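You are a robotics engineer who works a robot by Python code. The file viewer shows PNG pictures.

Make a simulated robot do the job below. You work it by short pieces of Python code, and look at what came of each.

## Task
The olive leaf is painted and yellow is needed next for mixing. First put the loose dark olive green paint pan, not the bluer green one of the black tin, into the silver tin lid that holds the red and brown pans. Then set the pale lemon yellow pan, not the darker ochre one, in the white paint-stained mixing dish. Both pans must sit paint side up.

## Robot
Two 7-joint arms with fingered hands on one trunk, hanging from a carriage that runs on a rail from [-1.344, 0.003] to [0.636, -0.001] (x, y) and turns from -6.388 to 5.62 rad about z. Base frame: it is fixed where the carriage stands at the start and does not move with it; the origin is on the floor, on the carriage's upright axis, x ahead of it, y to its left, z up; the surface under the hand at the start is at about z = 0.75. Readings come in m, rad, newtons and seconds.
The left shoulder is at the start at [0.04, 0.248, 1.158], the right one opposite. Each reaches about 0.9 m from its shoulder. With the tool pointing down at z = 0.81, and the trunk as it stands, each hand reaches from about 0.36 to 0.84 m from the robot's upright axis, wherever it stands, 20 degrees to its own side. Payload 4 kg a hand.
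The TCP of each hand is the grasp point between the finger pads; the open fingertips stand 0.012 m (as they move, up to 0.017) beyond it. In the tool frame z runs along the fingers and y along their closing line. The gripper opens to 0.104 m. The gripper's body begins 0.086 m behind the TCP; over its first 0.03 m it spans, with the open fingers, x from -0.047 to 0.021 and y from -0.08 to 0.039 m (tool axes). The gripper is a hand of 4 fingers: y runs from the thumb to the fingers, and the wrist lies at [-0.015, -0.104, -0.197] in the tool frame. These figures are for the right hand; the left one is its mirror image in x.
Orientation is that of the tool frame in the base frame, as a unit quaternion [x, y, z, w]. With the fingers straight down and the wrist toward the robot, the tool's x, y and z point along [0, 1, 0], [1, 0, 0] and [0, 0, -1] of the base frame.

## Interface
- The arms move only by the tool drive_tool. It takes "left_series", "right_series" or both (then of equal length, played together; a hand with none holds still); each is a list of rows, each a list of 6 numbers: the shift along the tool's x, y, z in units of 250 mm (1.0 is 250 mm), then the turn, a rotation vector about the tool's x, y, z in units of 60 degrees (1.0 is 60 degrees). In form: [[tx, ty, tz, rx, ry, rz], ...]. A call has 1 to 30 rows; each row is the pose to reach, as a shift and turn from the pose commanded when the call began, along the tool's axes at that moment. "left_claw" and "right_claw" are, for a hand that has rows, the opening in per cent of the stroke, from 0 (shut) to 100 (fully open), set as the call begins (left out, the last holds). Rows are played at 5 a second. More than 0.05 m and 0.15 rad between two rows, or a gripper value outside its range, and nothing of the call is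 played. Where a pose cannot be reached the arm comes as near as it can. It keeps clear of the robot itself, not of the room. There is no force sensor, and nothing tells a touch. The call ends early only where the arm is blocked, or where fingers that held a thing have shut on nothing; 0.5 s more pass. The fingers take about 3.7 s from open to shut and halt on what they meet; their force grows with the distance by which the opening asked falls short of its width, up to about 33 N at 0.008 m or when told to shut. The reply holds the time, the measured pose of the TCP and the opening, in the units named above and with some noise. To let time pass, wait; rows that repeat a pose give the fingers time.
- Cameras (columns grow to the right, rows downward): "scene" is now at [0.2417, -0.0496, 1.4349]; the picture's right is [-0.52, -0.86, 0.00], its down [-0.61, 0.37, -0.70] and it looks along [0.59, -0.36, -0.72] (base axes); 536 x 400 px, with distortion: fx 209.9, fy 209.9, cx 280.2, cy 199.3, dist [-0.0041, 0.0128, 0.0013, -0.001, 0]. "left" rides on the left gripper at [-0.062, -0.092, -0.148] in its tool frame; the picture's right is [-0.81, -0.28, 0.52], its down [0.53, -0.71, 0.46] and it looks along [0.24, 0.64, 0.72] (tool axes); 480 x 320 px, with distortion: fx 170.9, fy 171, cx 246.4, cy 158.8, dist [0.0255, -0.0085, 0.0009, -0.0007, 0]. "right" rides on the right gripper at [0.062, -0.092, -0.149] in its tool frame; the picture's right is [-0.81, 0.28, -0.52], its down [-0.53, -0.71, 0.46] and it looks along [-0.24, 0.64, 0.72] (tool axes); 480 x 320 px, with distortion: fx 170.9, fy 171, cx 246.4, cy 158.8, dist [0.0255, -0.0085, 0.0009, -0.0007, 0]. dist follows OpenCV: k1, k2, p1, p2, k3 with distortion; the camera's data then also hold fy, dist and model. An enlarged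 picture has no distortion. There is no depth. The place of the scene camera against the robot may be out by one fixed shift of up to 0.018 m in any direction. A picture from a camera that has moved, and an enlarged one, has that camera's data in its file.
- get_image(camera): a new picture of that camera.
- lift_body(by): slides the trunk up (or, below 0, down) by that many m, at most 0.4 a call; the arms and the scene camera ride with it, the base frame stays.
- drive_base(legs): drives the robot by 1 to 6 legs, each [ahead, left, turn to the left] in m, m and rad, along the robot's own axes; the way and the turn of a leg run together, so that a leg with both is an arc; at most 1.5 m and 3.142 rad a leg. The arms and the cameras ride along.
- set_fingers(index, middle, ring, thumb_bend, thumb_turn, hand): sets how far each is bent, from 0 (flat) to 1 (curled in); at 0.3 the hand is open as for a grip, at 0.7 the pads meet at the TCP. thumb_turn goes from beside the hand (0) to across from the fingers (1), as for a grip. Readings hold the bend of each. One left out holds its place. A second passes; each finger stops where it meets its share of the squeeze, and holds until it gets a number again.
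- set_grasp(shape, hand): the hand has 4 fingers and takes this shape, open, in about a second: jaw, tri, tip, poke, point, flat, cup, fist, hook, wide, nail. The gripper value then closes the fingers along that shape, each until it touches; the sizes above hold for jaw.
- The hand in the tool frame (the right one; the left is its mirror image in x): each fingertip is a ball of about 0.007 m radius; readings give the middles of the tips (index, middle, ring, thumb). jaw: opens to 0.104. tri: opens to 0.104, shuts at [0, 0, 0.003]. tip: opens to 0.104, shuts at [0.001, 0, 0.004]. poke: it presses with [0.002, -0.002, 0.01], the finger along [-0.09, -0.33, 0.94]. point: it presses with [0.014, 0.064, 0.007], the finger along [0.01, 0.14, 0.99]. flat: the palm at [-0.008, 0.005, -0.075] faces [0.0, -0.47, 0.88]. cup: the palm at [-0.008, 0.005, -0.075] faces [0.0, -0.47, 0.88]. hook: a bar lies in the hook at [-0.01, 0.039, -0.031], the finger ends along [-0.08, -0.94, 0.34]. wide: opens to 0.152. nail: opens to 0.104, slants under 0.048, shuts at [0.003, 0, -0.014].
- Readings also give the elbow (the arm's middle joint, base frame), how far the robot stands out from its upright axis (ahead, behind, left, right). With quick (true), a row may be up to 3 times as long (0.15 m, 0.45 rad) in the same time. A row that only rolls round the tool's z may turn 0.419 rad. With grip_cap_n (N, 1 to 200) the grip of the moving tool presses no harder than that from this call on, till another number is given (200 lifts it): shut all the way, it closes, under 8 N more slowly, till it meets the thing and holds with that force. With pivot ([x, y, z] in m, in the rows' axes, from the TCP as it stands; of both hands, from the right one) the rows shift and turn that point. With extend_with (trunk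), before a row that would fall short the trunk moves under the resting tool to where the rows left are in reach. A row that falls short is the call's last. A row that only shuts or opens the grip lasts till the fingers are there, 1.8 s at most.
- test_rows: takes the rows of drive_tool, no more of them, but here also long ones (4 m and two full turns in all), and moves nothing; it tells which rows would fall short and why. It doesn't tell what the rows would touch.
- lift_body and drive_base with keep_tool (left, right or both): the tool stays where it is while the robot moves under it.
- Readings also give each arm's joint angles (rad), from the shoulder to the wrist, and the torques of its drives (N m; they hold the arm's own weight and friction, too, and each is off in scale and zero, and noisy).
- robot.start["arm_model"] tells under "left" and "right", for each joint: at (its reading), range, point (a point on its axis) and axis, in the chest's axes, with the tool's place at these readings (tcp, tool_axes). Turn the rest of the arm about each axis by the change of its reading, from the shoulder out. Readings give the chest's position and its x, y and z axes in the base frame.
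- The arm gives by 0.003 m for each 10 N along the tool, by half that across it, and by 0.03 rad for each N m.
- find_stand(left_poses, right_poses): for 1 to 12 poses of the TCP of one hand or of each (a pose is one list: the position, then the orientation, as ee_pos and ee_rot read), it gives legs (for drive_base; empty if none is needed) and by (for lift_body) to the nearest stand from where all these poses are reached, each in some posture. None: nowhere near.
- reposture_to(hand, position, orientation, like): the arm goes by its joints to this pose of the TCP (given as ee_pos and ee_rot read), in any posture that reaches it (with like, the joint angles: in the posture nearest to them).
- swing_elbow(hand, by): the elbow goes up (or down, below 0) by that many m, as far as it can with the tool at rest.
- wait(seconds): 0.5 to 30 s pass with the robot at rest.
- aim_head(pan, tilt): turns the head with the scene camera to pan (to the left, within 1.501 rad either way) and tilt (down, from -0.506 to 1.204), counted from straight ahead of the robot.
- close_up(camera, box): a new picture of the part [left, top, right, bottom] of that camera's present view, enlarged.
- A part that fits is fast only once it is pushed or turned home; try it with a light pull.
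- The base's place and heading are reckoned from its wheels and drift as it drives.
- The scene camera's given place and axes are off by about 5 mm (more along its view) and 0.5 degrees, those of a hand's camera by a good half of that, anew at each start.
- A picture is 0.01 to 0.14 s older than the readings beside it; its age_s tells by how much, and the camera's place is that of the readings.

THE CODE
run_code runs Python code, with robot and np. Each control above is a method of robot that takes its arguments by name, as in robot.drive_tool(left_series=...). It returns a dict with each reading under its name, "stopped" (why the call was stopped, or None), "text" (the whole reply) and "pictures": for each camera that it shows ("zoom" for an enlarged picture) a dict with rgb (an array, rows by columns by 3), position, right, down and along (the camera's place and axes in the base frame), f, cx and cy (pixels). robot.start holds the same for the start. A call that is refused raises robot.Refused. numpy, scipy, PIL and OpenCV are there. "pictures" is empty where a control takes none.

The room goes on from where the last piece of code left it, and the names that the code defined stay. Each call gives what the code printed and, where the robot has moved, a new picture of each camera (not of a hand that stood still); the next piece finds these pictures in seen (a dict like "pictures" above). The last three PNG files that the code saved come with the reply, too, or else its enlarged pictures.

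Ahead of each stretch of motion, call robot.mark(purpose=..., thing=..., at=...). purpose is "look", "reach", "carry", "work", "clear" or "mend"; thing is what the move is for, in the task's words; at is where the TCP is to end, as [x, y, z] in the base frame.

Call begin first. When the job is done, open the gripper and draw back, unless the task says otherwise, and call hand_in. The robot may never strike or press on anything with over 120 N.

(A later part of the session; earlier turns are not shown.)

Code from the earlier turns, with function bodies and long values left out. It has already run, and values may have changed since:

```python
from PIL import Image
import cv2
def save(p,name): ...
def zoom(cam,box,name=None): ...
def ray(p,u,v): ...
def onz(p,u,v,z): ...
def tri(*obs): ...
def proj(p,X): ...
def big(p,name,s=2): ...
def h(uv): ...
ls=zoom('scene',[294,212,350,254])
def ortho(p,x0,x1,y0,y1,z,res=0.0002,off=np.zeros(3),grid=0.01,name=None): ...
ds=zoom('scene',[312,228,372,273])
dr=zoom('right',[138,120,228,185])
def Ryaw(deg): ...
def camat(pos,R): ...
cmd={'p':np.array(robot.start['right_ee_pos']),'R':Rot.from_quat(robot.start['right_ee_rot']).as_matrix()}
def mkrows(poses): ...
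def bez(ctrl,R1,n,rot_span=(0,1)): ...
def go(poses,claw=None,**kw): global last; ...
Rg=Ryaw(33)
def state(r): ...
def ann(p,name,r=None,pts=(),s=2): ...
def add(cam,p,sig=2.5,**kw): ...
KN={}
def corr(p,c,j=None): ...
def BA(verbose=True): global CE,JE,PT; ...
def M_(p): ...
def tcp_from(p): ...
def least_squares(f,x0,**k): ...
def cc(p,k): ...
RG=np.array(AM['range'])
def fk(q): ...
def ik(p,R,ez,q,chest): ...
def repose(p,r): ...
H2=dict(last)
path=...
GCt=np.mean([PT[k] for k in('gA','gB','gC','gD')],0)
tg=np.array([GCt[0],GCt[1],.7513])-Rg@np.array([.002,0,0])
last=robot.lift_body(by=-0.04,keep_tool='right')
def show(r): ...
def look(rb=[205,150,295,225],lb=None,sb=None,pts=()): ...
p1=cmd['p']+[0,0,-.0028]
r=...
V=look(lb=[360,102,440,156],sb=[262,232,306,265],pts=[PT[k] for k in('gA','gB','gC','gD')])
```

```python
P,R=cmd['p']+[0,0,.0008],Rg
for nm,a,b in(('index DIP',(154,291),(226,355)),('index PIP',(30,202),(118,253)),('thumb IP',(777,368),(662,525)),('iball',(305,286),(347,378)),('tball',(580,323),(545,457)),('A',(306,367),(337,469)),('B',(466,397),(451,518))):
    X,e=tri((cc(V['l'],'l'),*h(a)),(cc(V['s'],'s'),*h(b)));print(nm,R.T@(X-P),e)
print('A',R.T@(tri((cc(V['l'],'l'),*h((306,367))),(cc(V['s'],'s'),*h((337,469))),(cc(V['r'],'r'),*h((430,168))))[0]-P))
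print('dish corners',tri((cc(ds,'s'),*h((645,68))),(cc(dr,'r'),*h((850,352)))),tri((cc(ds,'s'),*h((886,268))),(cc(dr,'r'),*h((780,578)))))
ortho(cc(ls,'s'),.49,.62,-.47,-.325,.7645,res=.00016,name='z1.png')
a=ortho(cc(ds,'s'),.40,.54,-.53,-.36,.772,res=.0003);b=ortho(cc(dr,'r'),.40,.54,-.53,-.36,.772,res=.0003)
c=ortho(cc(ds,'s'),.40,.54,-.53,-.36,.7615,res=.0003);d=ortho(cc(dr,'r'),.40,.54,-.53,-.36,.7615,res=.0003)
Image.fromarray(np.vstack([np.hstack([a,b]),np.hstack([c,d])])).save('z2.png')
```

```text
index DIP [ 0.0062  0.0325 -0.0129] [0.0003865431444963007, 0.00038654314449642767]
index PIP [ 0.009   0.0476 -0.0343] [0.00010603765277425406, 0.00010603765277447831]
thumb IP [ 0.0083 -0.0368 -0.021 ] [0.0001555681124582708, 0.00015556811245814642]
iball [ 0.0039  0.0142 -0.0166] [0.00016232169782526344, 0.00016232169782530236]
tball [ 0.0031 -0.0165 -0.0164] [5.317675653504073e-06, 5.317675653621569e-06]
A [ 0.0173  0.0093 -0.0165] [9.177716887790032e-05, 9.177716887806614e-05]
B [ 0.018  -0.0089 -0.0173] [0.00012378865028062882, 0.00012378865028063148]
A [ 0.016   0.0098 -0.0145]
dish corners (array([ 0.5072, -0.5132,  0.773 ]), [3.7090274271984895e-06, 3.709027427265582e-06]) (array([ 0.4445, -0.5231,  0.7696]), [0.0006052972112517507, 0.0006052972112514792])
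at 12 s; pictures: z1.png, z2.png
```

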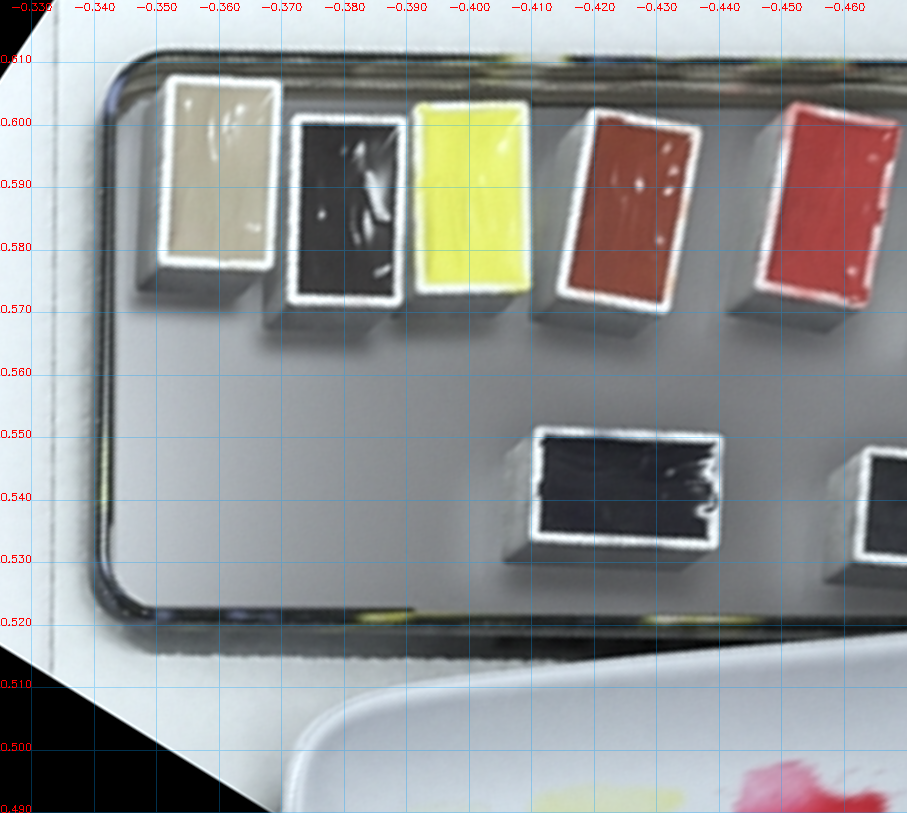

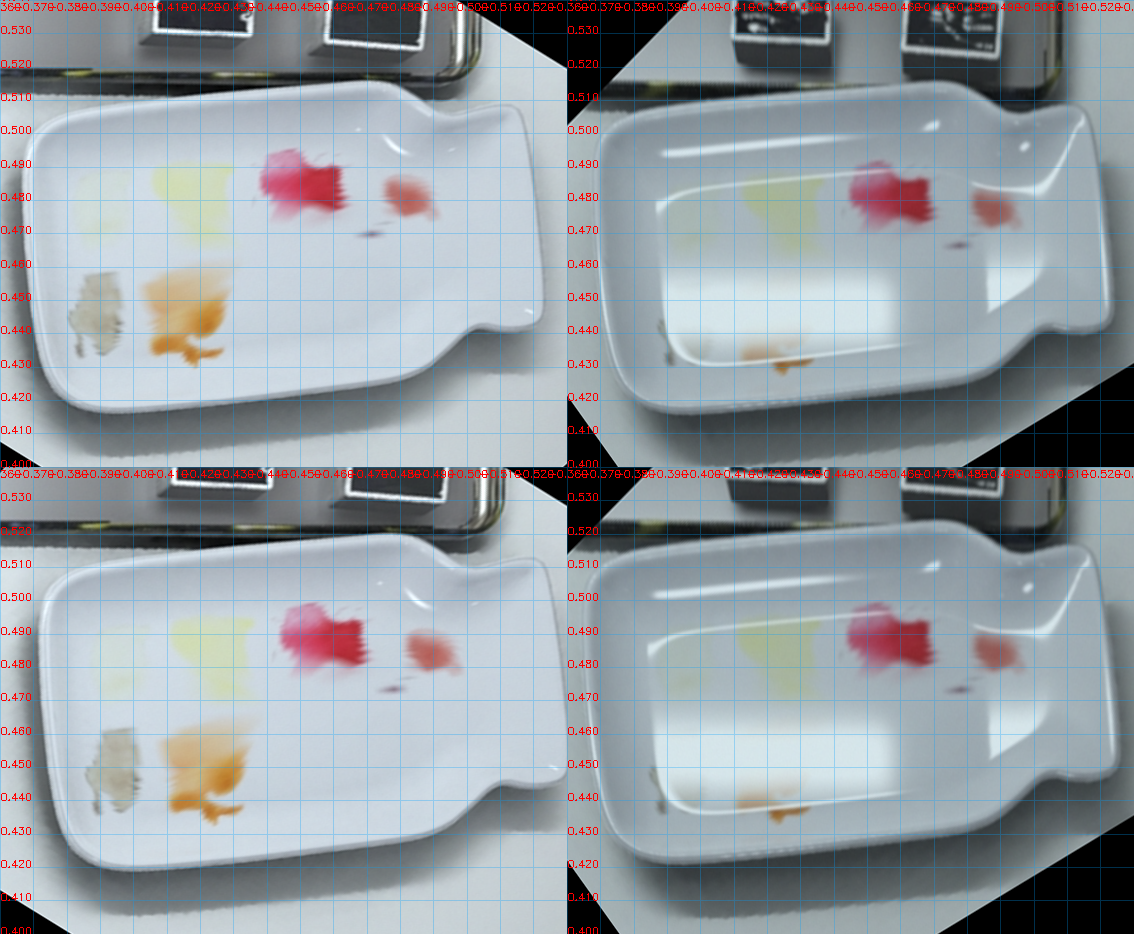

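```python
Rp=Ryaw(52)
tp=np.array([.5475,-.3692,.7523])-Rp@np.array([.002,0,0])
robot.mark(purpose='carry',thing='dark olive green paint pan into the silver tin lid',at=[float(v) for v in tp])
p0=cmd['p'].copy()
ps_=[(p0+[0,0,d],Rg) for d in(.005,.013,.021)]
cmd['p']=p0+[0,0,.021]
ps_+=bez([p0+[0,0,.07],tp+[0,0,.075],tp+[0,0,.018]],Rp,12,(0,.85))
cmd['p']=p0
t=robot.test_rows(right_series=mkrows(ps_))['text'];print(t)
if t.startswith('every'):
    r=go(ps_)
    V=look(rb=[190,130,320,250],lb=[410,62,480,132],sb=[292,212,342,250])
```

```text
every row is in reach
right fingertips at the last pose, as now bent (base frame): [[0.555, -0.359, 0.785], [0.554, -0.38, 0.823], [0.564, -0.392, 0.831], [0.537, -0.382, 0.786]]
stopped stopped in row 10 (right hand): the held thing left the tool; the commanded pose is now the measured one
t: 15.8
right_ee_pos: [0.5549, -0.3231, 0.8069]
right_ee_rot: [0.375, 0.927, 0.001, 0.002]
right_gripper_width: 0.0
right_shape: nail
right_bend: [0.76, 0.93, 0.95, 0.5, 1.0]
right_fingertips: [[0.0043, 0.0051, -0.0131], [-0.0088, -0.0037, -0.047], [-0.0255, -0.0067, -0.0555], [0.0029, -0.0081, -0.0147]]
right_joint angles: [-1.056, 2.072, 0.625, 1.71, 2.196, -0.482, -0.654]
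right_joint torques: [13.38, 6.0, 7.54, -1.59, 0.19, 0.42, -0.04]
right_elbow: [0.2013, -0.525, 1.1694]
right joints allow a turn about the tool's z of: [0.175, -0.698]
chest position: [-0.0001, -0.0001, 1.1071]
stopped in row 10 (right hand): the held thing left the tool; the commanded pose is now the measured one
  cmd [ 0.5616 -0.2375  0.7485]
at 16 s; pictures: scene, right, z1.png, z2.png, z3.png
```

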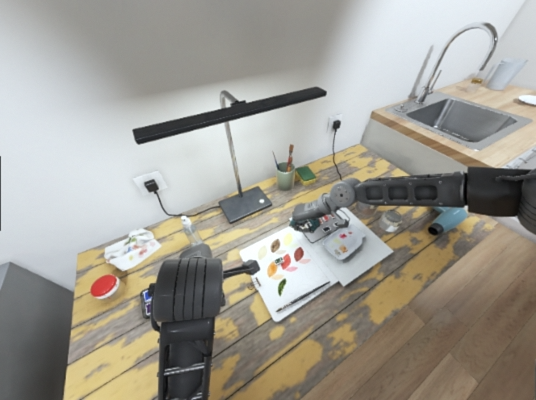

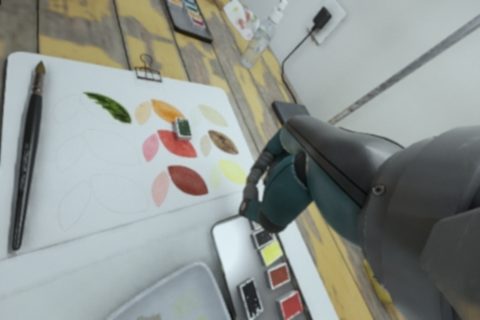

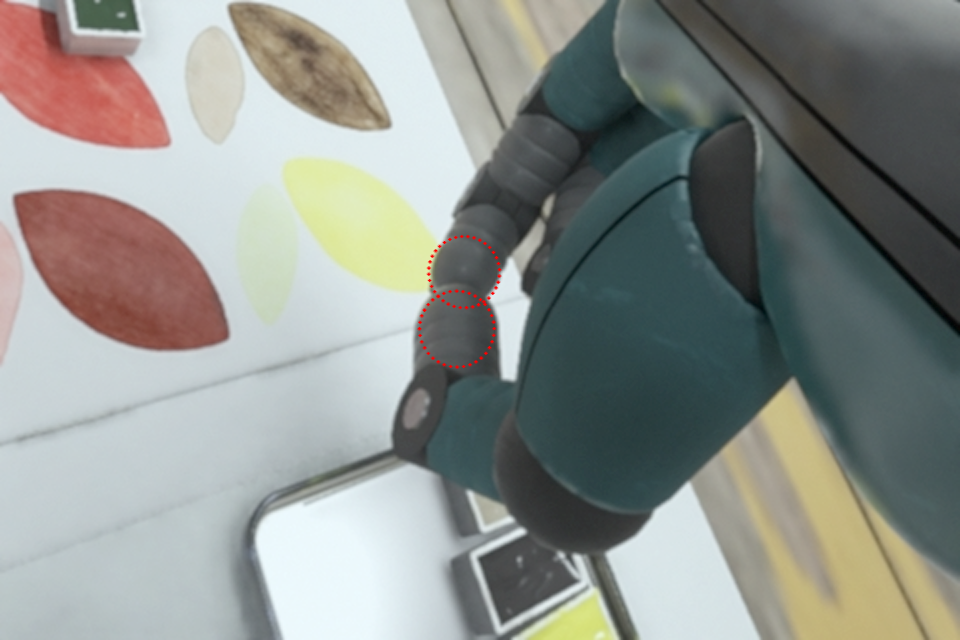

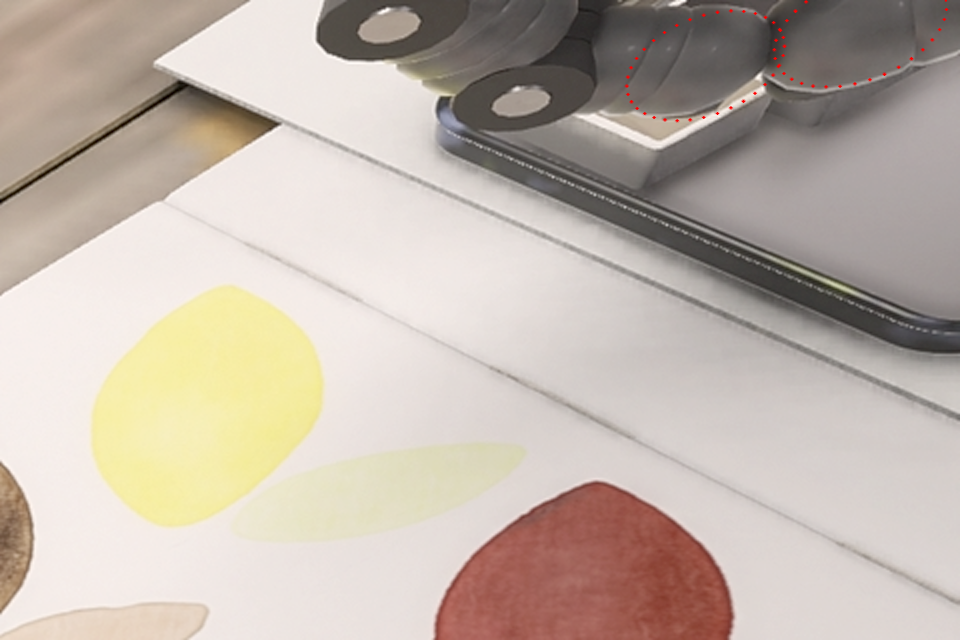

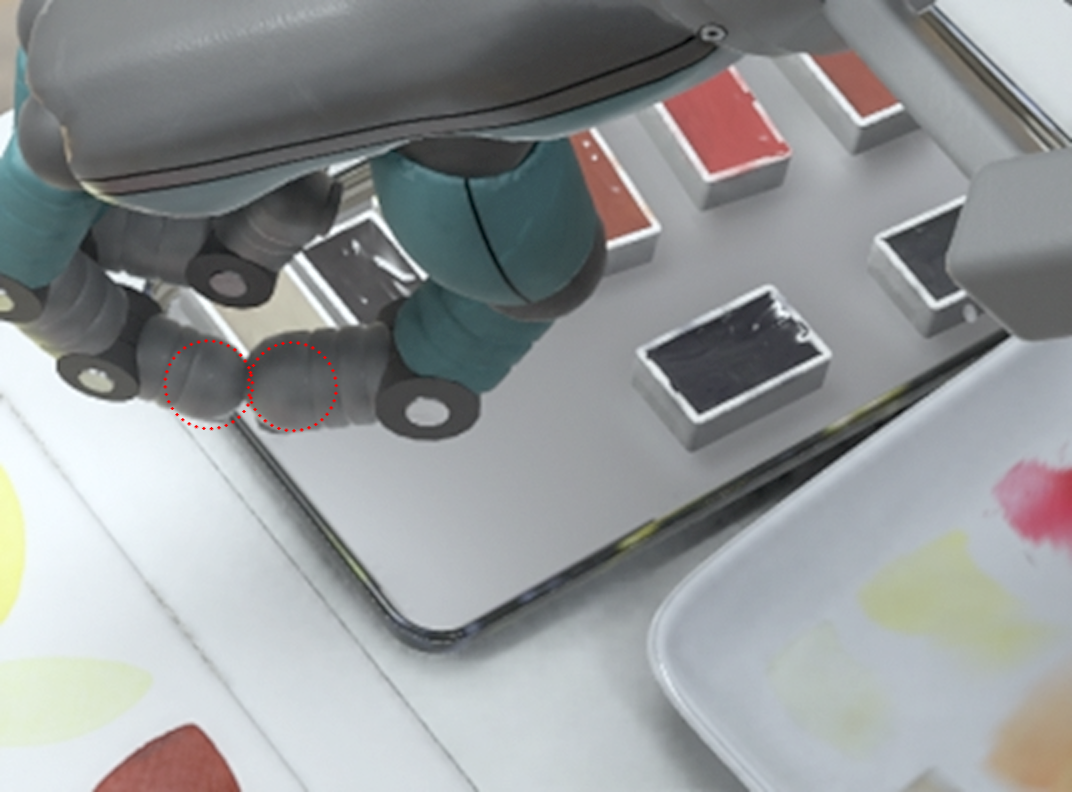

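```python
H3=dict(last);V3=V
cmd['p'],cmd['R']=state(last)[:2]
a3=zoom('right',[158,112,206,144]);ann(a3,'z1.png')
b3=zoom('left',[370,135,424,171]);ann(b3,'z2.png')
c3=zoom('scene',[260,246,300,276]);ann(c3,'z3.png')
print(tcp_from(a3))
```

```text
(array([ 0.5552, -0.3232,  0.8093]), array([[-0.7207,  0.6932,  0.0053],
       [ 0.6933,  0.7207,  0.0011],
       [-0.003 ,  0.0044, -1.    ]]))
at 16 s; pictures: z1.png, z2.png, z3.png
```

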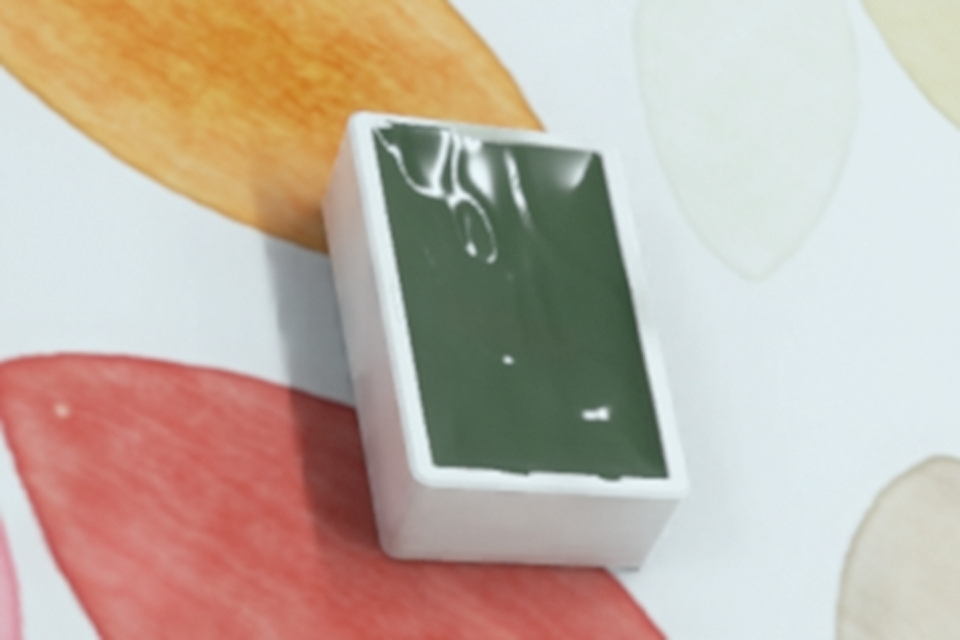

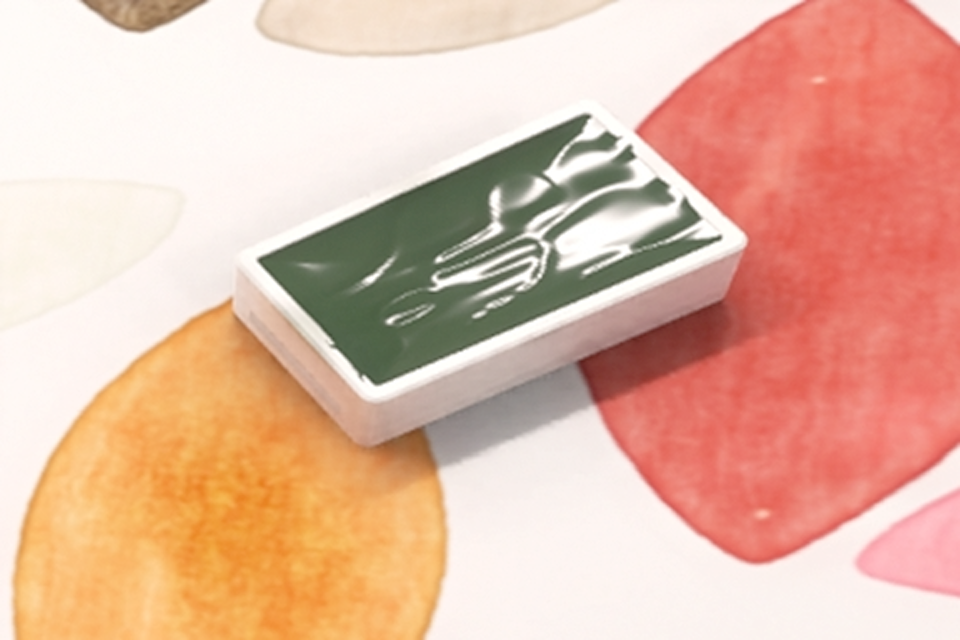

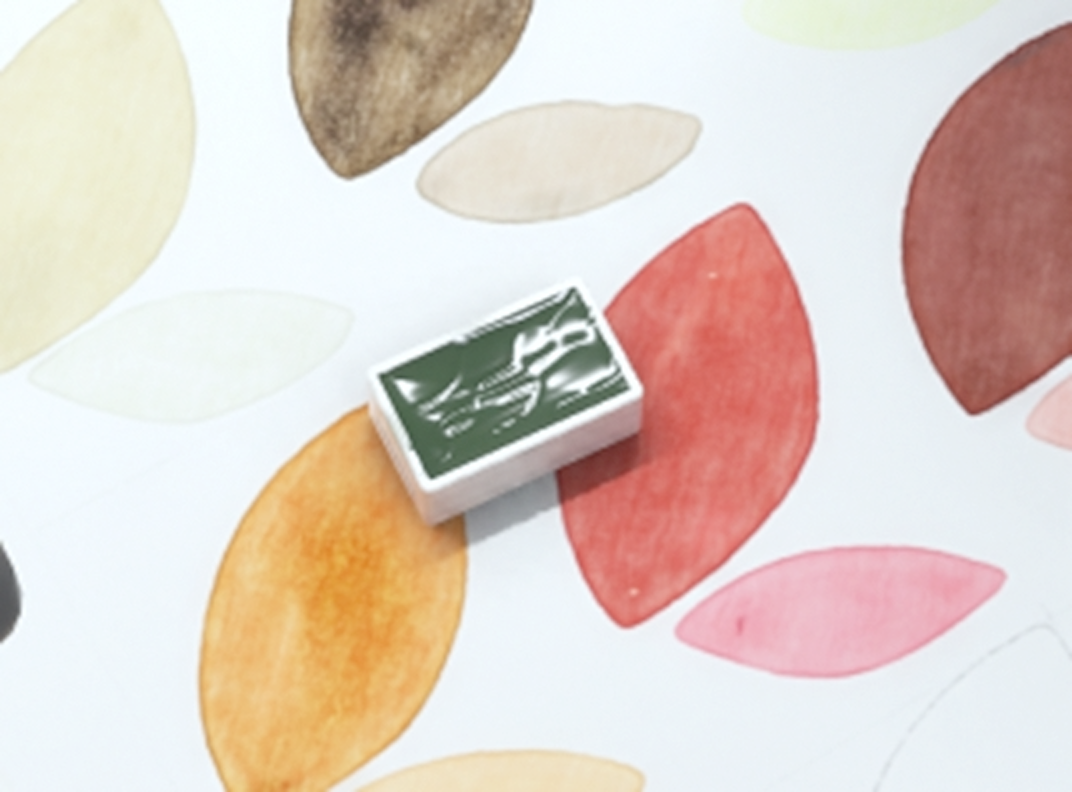

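```python
add('r3',repose(a3,H3),3,hA=(615,140),hB=(347,110),hC=(413,486),hD=(692,498),hCb=(383,560),p1=(62,410))
add('l3',b3,3,hA=(233,257),hB=(368,405),hC=(750,241),hD=(587,97),hCb=(726,297),p1=(762,514),p2=(818,79))
add('s3',c3,2.5,hA=(365,370),hB=(425,494),hC=(646,393),hD=(578,276),hCb=(640,430),p1=(633,592),p2=(712,275))
P,R,T=state(H3);KN['i3']=P+R@T[0];KN['t3']=P+R@T[3]
add('r3',V3['r'],3,i3=(465,270),t3=(457,327),kNL=(468,553),kNR=(503,626),kFR=(590,580))
add('s3',V3['s'],3,i3=(206,379),t3=(293,381),d1=(636,349),d2=(772,284),d3=(833,353),d4=(695,423),e1=(873,236),rNR=(661,229),kFR=(374,207))
add('l3',V3['l'],4,bNL=(657,149),i3=(700,62))
BA(False)
HC=np.array([PT[k] for k in('hA','hB','hC','hD')]);print(HC,PT['hCb'],PT['p1'],PT['gA'],PT['yNL'],PT['yFR'])
Gc=HC.mean(0);lv=(HC[0]+HC[1]-HC[2]-HC[3]);yaw=np.degrees(np.arctan2(lv[1],lv[0]))-90;print(Gc,yaw)
Rg=Ryaw(yaw)
tg=np.array([Gc[0],Gc[1],.79])
ps_=bez([tg+[0,0,.03],tg],Rg,12,(0,.9))
t=robot.test_rows(right_series=mkrows(ps_+[(tg-[0,0,.025],Rg)]))['text'];print(t)
if t.startswith('every') and abs(yaw)<15:
    robot.mark(purpose='mend',thing='dark olive green paint pan that slipped',at=[float(Gc[0]),float(Gc[1]),.767])
    r=robot.set_grasp(shape='tri',hand='right');show(r)
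    r=go(ps_,claw=30,grip_cap_n=200)
    V=look(rb=[195,150,285,230],lb=[355,105,451,169],sb=[258,238,302,271],pts=HC)
```

```text
cost 42.9825531044124 423
{'s': array([-0.0032, -0.0103, -0.0147, -0.008 , -0.0015,  0.008 ]), 'l': array([-0.0012,  0.0025,  0.0066, -0.0041, -0.0023,  0.0007]), 'r': array([-0.0024, -0.0003, -0.0061, -0.0037, -0.0021,  0.0049])} {'l3': array([-0.0001, -0.0001, -0.    ,  0.0004,  0.    ,  0.0001]), 'r0': array([-0.0001, -0.0003,  0.0001,  0.0005, -0.0003, -0.0003]), 'r1': array([-0.0001,  0.0004, -0.0002, -0.0008, -0.0001,  0.0007]), 'r2': array([-0.0001, -0.0001,  0.0001,  0.0001, -0.0001,  0.0001]), 'r3': array([ 0.0003,  0.    , -0.0001, -0.    ,  0.0004, -0.0002]), 's3': array([ 0.0001,  0.0001,  0.    , -0.0002, -0.    , -0.0005])}
[[ 0.5361 -0.196   0.7657]
 [ 0.5181 -0.1941  0.7657]
 [ 0.5152 -0.2242  0.7656]
 [ 0.5335 -0.2256  0.7651]] [ 0.5154 -0.2238  0.7559] [ 0.4978 -0.2117  0.7564] [ 0.5597 -0.2184  0.7667] [ 0.5713 -0.3897  0.7679] [ 0.6014 -0.4073  0.7678]
[ 0.5257 -0.21    0.7655] -5.232431359689812
every row is in reach
right fingertips at the last pose, as now bent (base frame): [[0.531, -0.207, 0.779], [0.521, -0.219, 0.813], [0.516, -0.235, 0.822], [0.518, -0.207, 0.781]]
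stopped None
t: 16.7
right_ee_pos: [0.5552, -0.3227, 0.8071]
right_ee_rot: [0.374, 0.927, -0.001, 0.004]
right_gripper_width: 0.0941
right_shape: tri
right_bend: [0.33, 0.34, 0.95, 0.33, 0.97]
right_fingertips: [[0.0085, 0.0562, 0.0024], [-0.0089, 0.0542, 0.0043], [-0.0255, -0.0067, -0.0555], [0.0007, -0.0566, 0.002]]
right_joint angles: [-1.054, 2.073, 0.623, 1.71, 2.192, -0.482, -0.649]
right_joint torques: [13.13, 5.78, 7.65, -0.83, 0.25, 0.55, 0.0]
right_elbow: [0.2051, -0.5249, 1.1684]
chest position: [0.0, -0.0, 1.1072]
stopped None
t: 19.8
right_ee_pos: [0.5256, -0.2119, 0.7918]
right_ee_rot: [0.736, 0.677, 0.001, 0.0]
right_gripper_width: 0.0317
right_shape: tri
right_bend: [0.58, 0.58, 0.95, 0.57, 1.0]
right_fingertips: [[0.0088, 0.0227, 0.0041], [-0.0092, 0.0237, 0.0037], [-0.0256, -0.0074, -0.0547], [-0.001, -0.0243, 0.003]]
right_joint angles: [-1.114, 2.361, 0.689, 2.066, 0.796, -0.878, 1.735]
right_joint torques: [13.52, 3.14, 6.42, -1.07, -0.64, 0.03, -0.07]
right_elbow: [0.2695, -0.4623, 1.1926]
right joints allow a turn about the tool's z of: [0.524, -0.698]
chest position: [0.0, 0.0001, 1.1066]
  cmd [ 0.5257 -0.21    0.79  ]
at 20 s; pictures: scene, right, z1.png, z2.png, z3.png
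```

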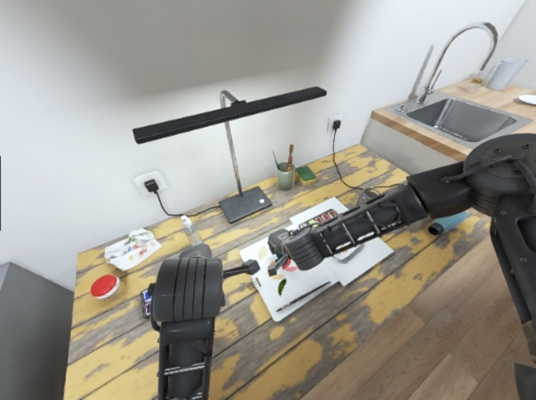

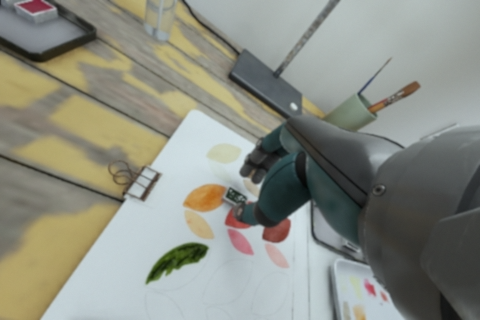

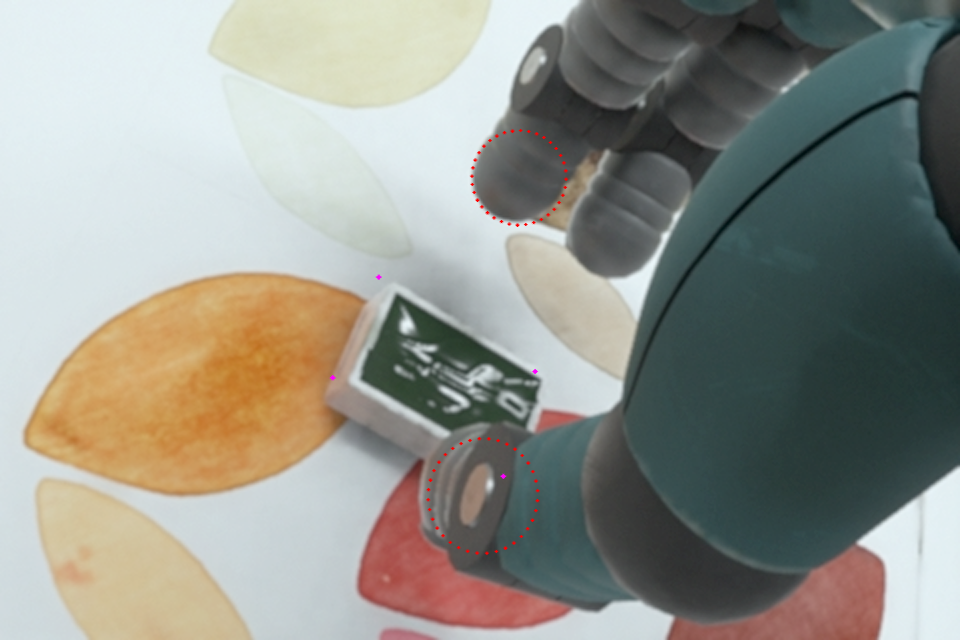

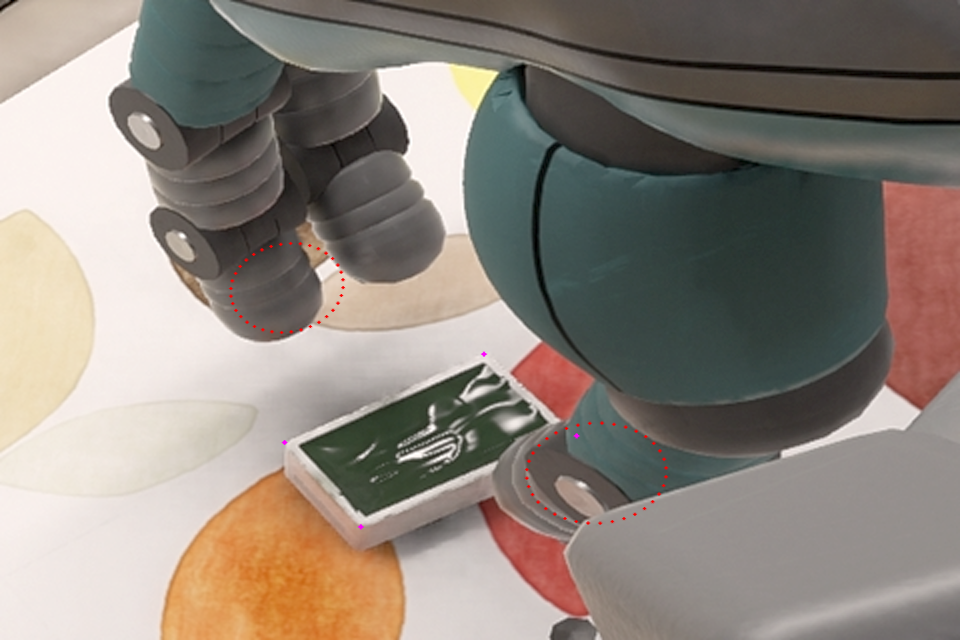

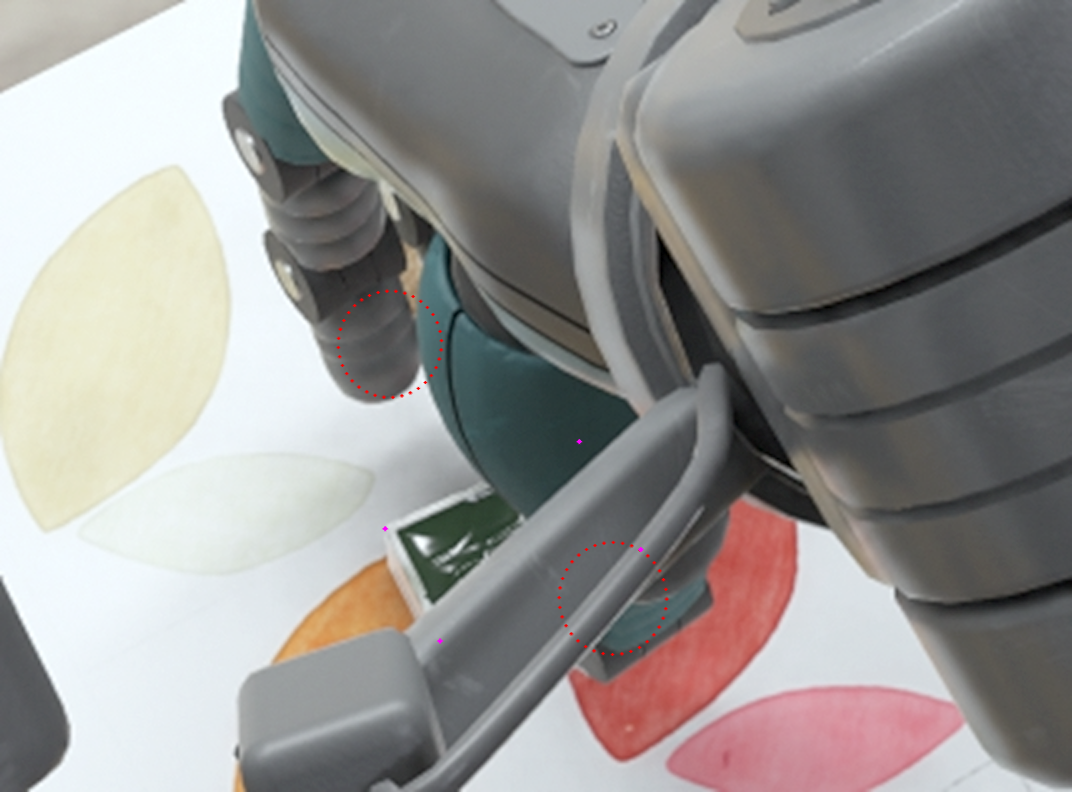

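```python
H4=dict(last);V4=V
tg=np.array([Gc[0],Gc[1],.7660])
r=go(bez([tg],Rg,5))
V=look(rb=[200,155,280,225],lb=[365,122,437,170],pts=HC)
```

```text
stopped None
t: 21.3
right_ee_pos: [0.5267, -0.2107, 0.769]
right_ee_rot: [0.736, 0.677, 0.002, 0.002]
right_gripper_width: 0.032
right_shape: tri
right_bend: [0.58, 0.58, 0.95, 0.57, 1.0]
right_fingertips: [[0.009, 0.0226, 0.0041], [-0.0092, 0.0237, 0.0037], [-0.0256, -0.0074, -0.0547], [-0.001, -0.0243, 0.003]]
right_joint angles: [-1.152, 2.4, 0.658, 2.042, 0.73, -0.853, 1.81]
right_joint torques: [11.22, 2.47, 4.95, -0.29, -0.2, 0.13, -0.12]
right_elbow: [0.2805, -0.4512, 1.1878]
right joints allow a turn about the tool's z of: [0.349, -0.873]
chest position: [0.0003, -0.0002, 1.1068]
  cmd [ 0.5257 -0.21    0.766 ]
at 21 s; pictures: scene, right, z1.png, z2.png
```

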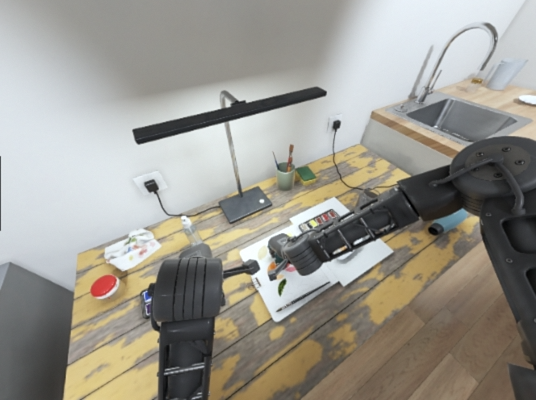

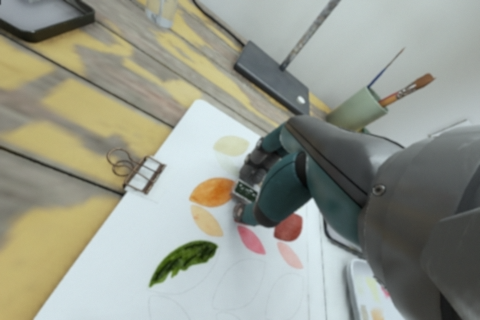

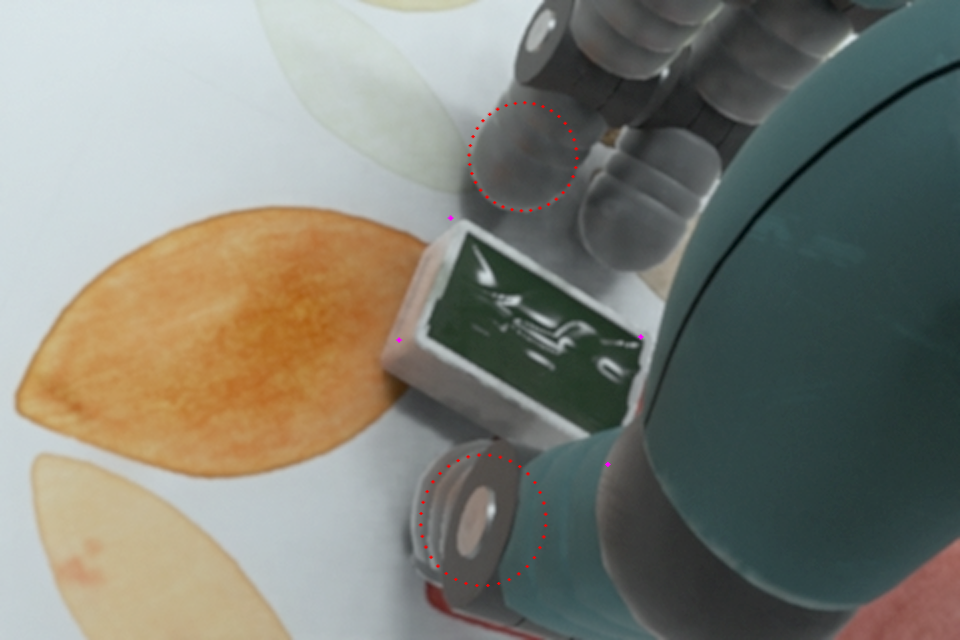

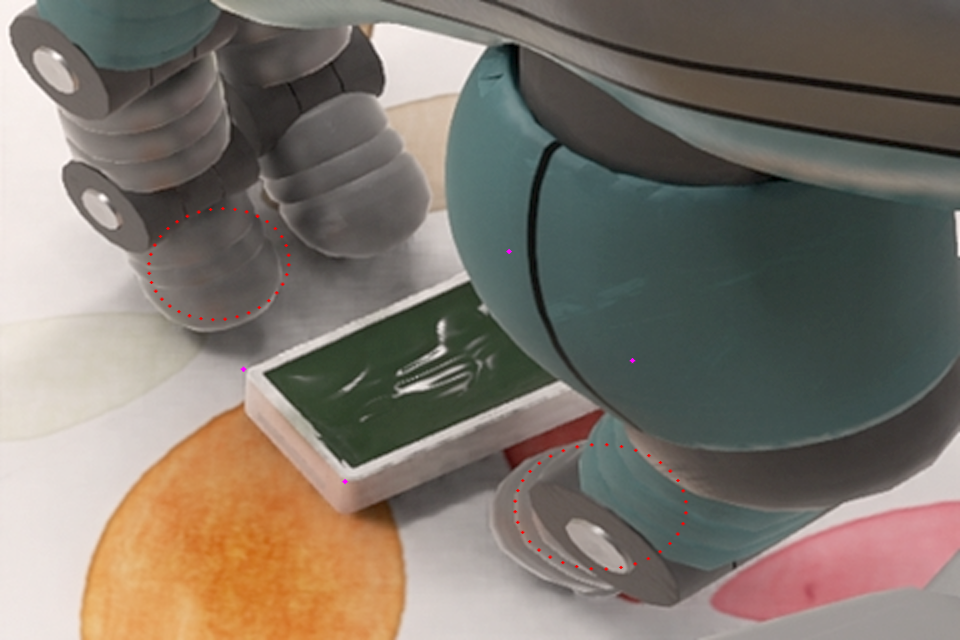

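```python
H5=dict(last);V5=V
def Jv(q):
    q=np.array(q);return np.array([(fk(q+1e-4*np.eye(7)[i])[0]-fk(q)[0])/1e-4 for i in range(7)]).T
def force(a,b):
    J=Jv(b['right_joint angles']);d=np.array(b['right_joint torques'])-a['right_joint torques']
    print('dtau',d,'per N up',-J[2],'Fz',-(J[2]@d)/(J[2]@J[2]),'F',np.linalg.lstsq(-J.T,d,rcond=None)[0])
force(H4,H5)
# hand pose against the page by image alignment
pl=zoom('left',[330,85,480,235]);pr_=zoom('right',[140,125,310,295])
def samp(p,X):
    D=X-p['position'];zz=D@p['along'];u=p['cx']+p['f']*(D@p['right'])/zz;v=p['cy']+p['f']*(D@p['down'])/zz
    return cv2.remap(p['sat'],u.astype(np.float32),v.astype(np.float32),cv2.INTER_LINEAR)
a=ortho(cc(pl,'l'),.41,.61,-.30,-.14,.7564,res=.0003);b=ortho(cc(repose(pr_,H5),'r'),.41,.61,-.30,-.14,.7564,res=.0003)
Image.fromarray(np.hstack([a,b])).save('z1.png')
for nm,u,w in(('DIP',(101,208),(541,32)),('IP',(598,545),(477,522)),('ball',(209,276),(524,155)),('A',(243,371),(464,218)),('B',(345,484),(412,342))):
    print(nm,tri((cc(V['l'],'l'),*h(u)),(cc(V['r'],'r'),*h(w))))
print(tcp_from(pr_)[0],fk(np.array(H5['right_joint angles']))[0]-fk(np.array(H4['right_joint angles']))[0])
for nm,u4,u5,y in(('DIP',(180,245),(101,208),0),):
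    X4=onz(cc(V4['l'],'l'),*h(u4),.802);o,d=ray(cc(V5['l'],'l'),*h(u5));s=np.linalg.lstsq(d[:2,None],X4[:2]-o[:2],rcond=None)[0];print(X4,o+s*d)
```

```text
dtau [-2.3  -0.67 -1.47  0.78  0.44  0.1  -0.05] per N up [-0.4859  0.0154 -0.3538  0.0852  0.0733  0.0131 -0.0091] Fz 4.614883078279156 F [1.7995 0.876  2.9925]
DIP (array([ 0.5571, -0.1947,  0.7799]), [0.0007640287530183417, 0.0007640287530183357])
IP (array([ 0.4907, -0.1963,  0.7921]), [0.000588236211329047, 0.0005882362113290198])
ball (array([ 0.5475, -0.2013,  0.7686]), [0.0008339478380873881, 0.0008339478380874087])
A (array([ 0.5344, -0.1954,  0.7694]), [0.0009051774116750299, 0.0009051774116749766])
B (array([ 0.5168, -0.1937,  0.7688]), [0.0008701300916326382, 0.0008701300916327092])
[ 0.5259 -0.2101  0.7682] [-0.0006  0.0015 -0.0228]
[ 0.557 -0.194  0.802] [ 0.5571 -0.1939  0.7798]
at 21 s; pictures: z1.png
```

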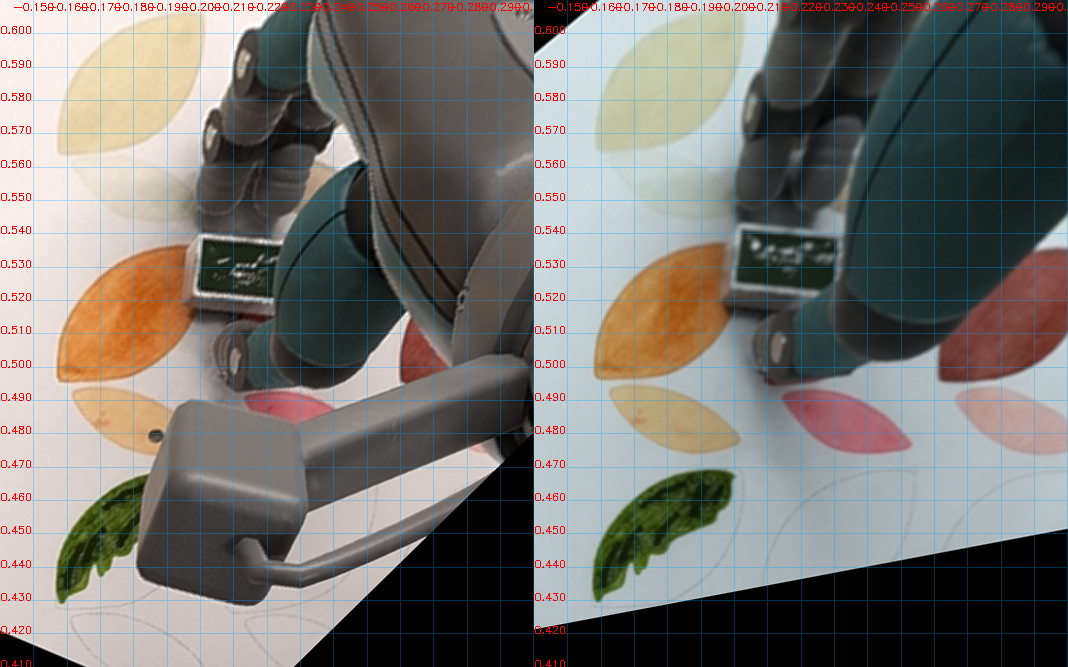

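```python
p1=cmd['p']+[0,0,.0007]
r=go([(p1,Rg)],claw=0,grip_cap_n=4)
force(H4,r)
V=look(rb=[200,155,280,225],lb=[365,122,437,170],pts=HC)
```

```text
stopped None
t: 22.8
right_ee_pos: [0.5271, -0.2095, 0.7697]
right_ee_rot: [0.736, 0.677, 0.001, 0.0]
right_gripper_width: 0.015
right_shape: tri
right_bend: [0.66, 0.65, 0.98, 0.63, 1.0]
right_fingertips: [[0.009, 0.0133, 0.0038], [-0.0085, 0.0122, 0.0045], [-0.0243, -0.0071, -0.0604], [0.0001, -0.0168, 0.0036]]
right_joint angles: [-1.148, 2.4, 0.658, 2.042, 0.737, -0.852, 1.806]
right_joint torques: [12.55, 2.81, 5.03, -0.7, -0.2, -0.11, -0.16]
right_elbow: [0.2805, -0.4512, 1.1878]
right joints allow a turn about the tool's z of: [0.349, -0.873]
chest position: [0.0002, -0.0001, 1.1067]
  cmd [ 0.5257 -0.21    0.7667]
dtau [-0.97 -0.33 -1.39  0.37  0.44 -0.14 -0.09] per N up [-0.4862  0.0155 -0.354   0.0863  0.073   0.0125 -0.0091] Fz 2.724609786575447 F [1.7811 1.5431 0.9432]
at 23 s; pictures: scene, right, z1.png, z2.png
```

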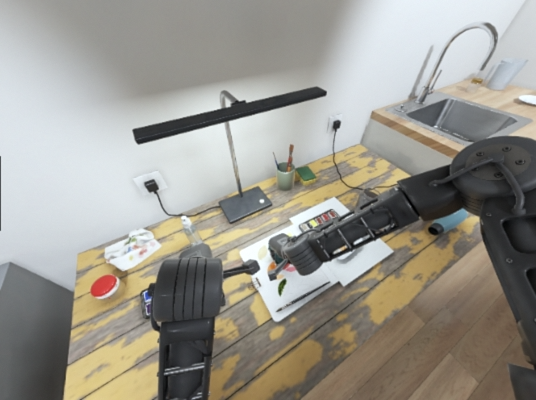

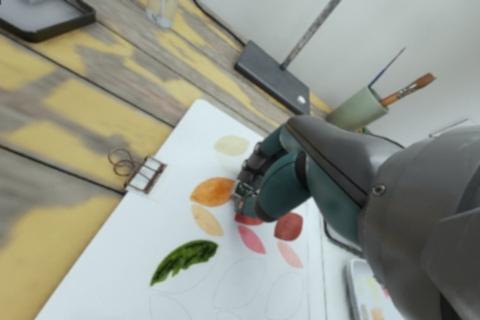

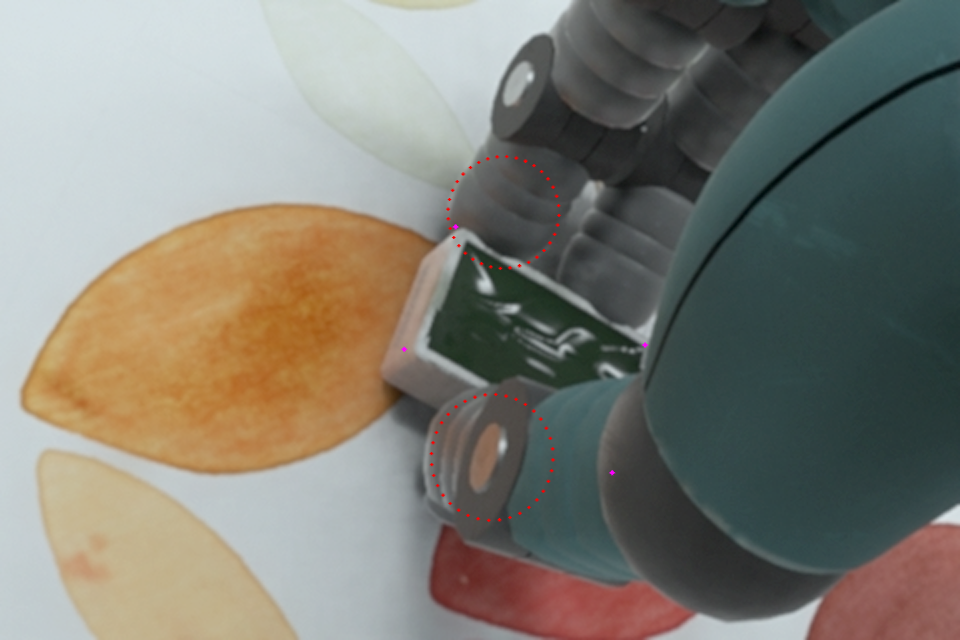

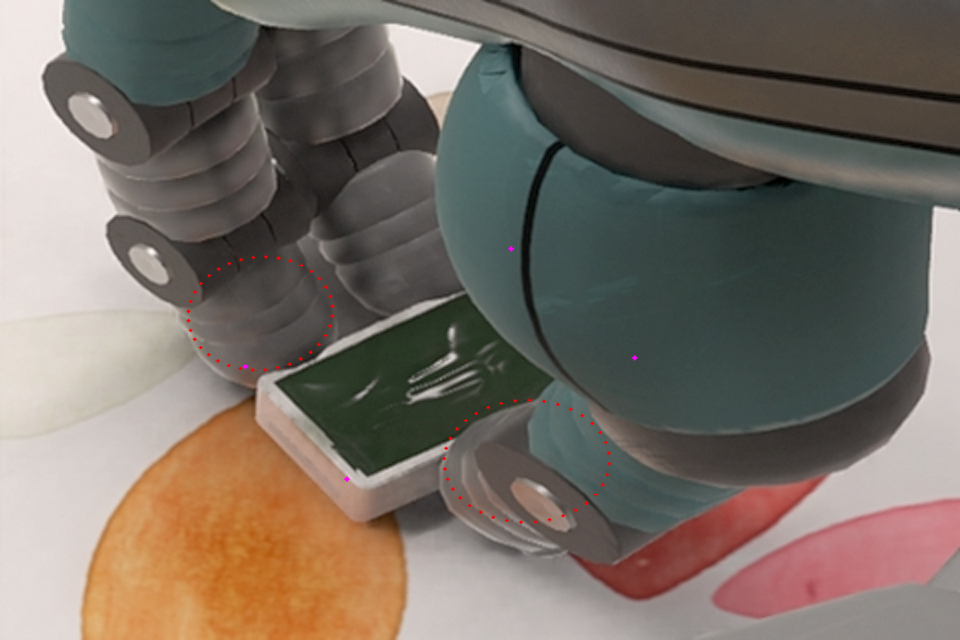

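```python
H6=dict(last);V6=V
Rp=Ryaw(60)
tp=np.array([.5455,-.3715,.7700])-Rp@np.array([0,-.001,0])
robot.mark(purpose='carry',thing='dark olive green paint pan into the silver tin lid',at=[float(v) for v in tp])
p0=cmd['p'].copy()
r=go([(p0+[0,0,d],Rg) for d in(.004,.011,.017)])
V=look(rb=[200,155,280,225],lb=[370,119,442,167])
print(robot.test_rows(right_series=mkrows([(tp+[0,0,.02],Rp),(tp,Rp)]))['text'])
```

```text
stopped None
t: 23.7
right_ee_pos: [0.5248, -0.2095, 0.7856]
right_ee_rot: [0.735, 0.678, 0.001, 0.001]
right_gripper_width: 0.0143
right_shape: tri
right_bend: [0.66, 0.65, 1.0, 0.63, 1.0]
right_fingertips: [[0.009, 0.0133, 0.0038], [-0.0085, 0.0122, 0.0045], [-0.025, -0.0062, -0.0625], [0.0001, -0.0168, 0.0036]]
right_joint angles: [-1.107, 2.391, 0.658, 2.066, 0.777, -0.86, 1.778]
right_joint torques: [13.7, 2.36, 6.2, -1.07, -0.39, -0.15, -0.06]
right_elbow: [0.2745, -0.4554, 1.1955]
right joints allow a turn about the tool's z of: [0.524, -0.698]
chest position: [0.0, -0.0, 1.1066]
  cmd [ 0.5257 -0.21    0.7837]
every row is in reach
right fingertips at the last pose, as now bent (base frame): [[0.545, -0.355, 0.768], [0.56, -0.364, 0.768], [0.565, -0.389, 0.834], [0.538, -0.386, 0.769]]
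at 24 s; pictures: scene, right, z1.png, z2.png
```

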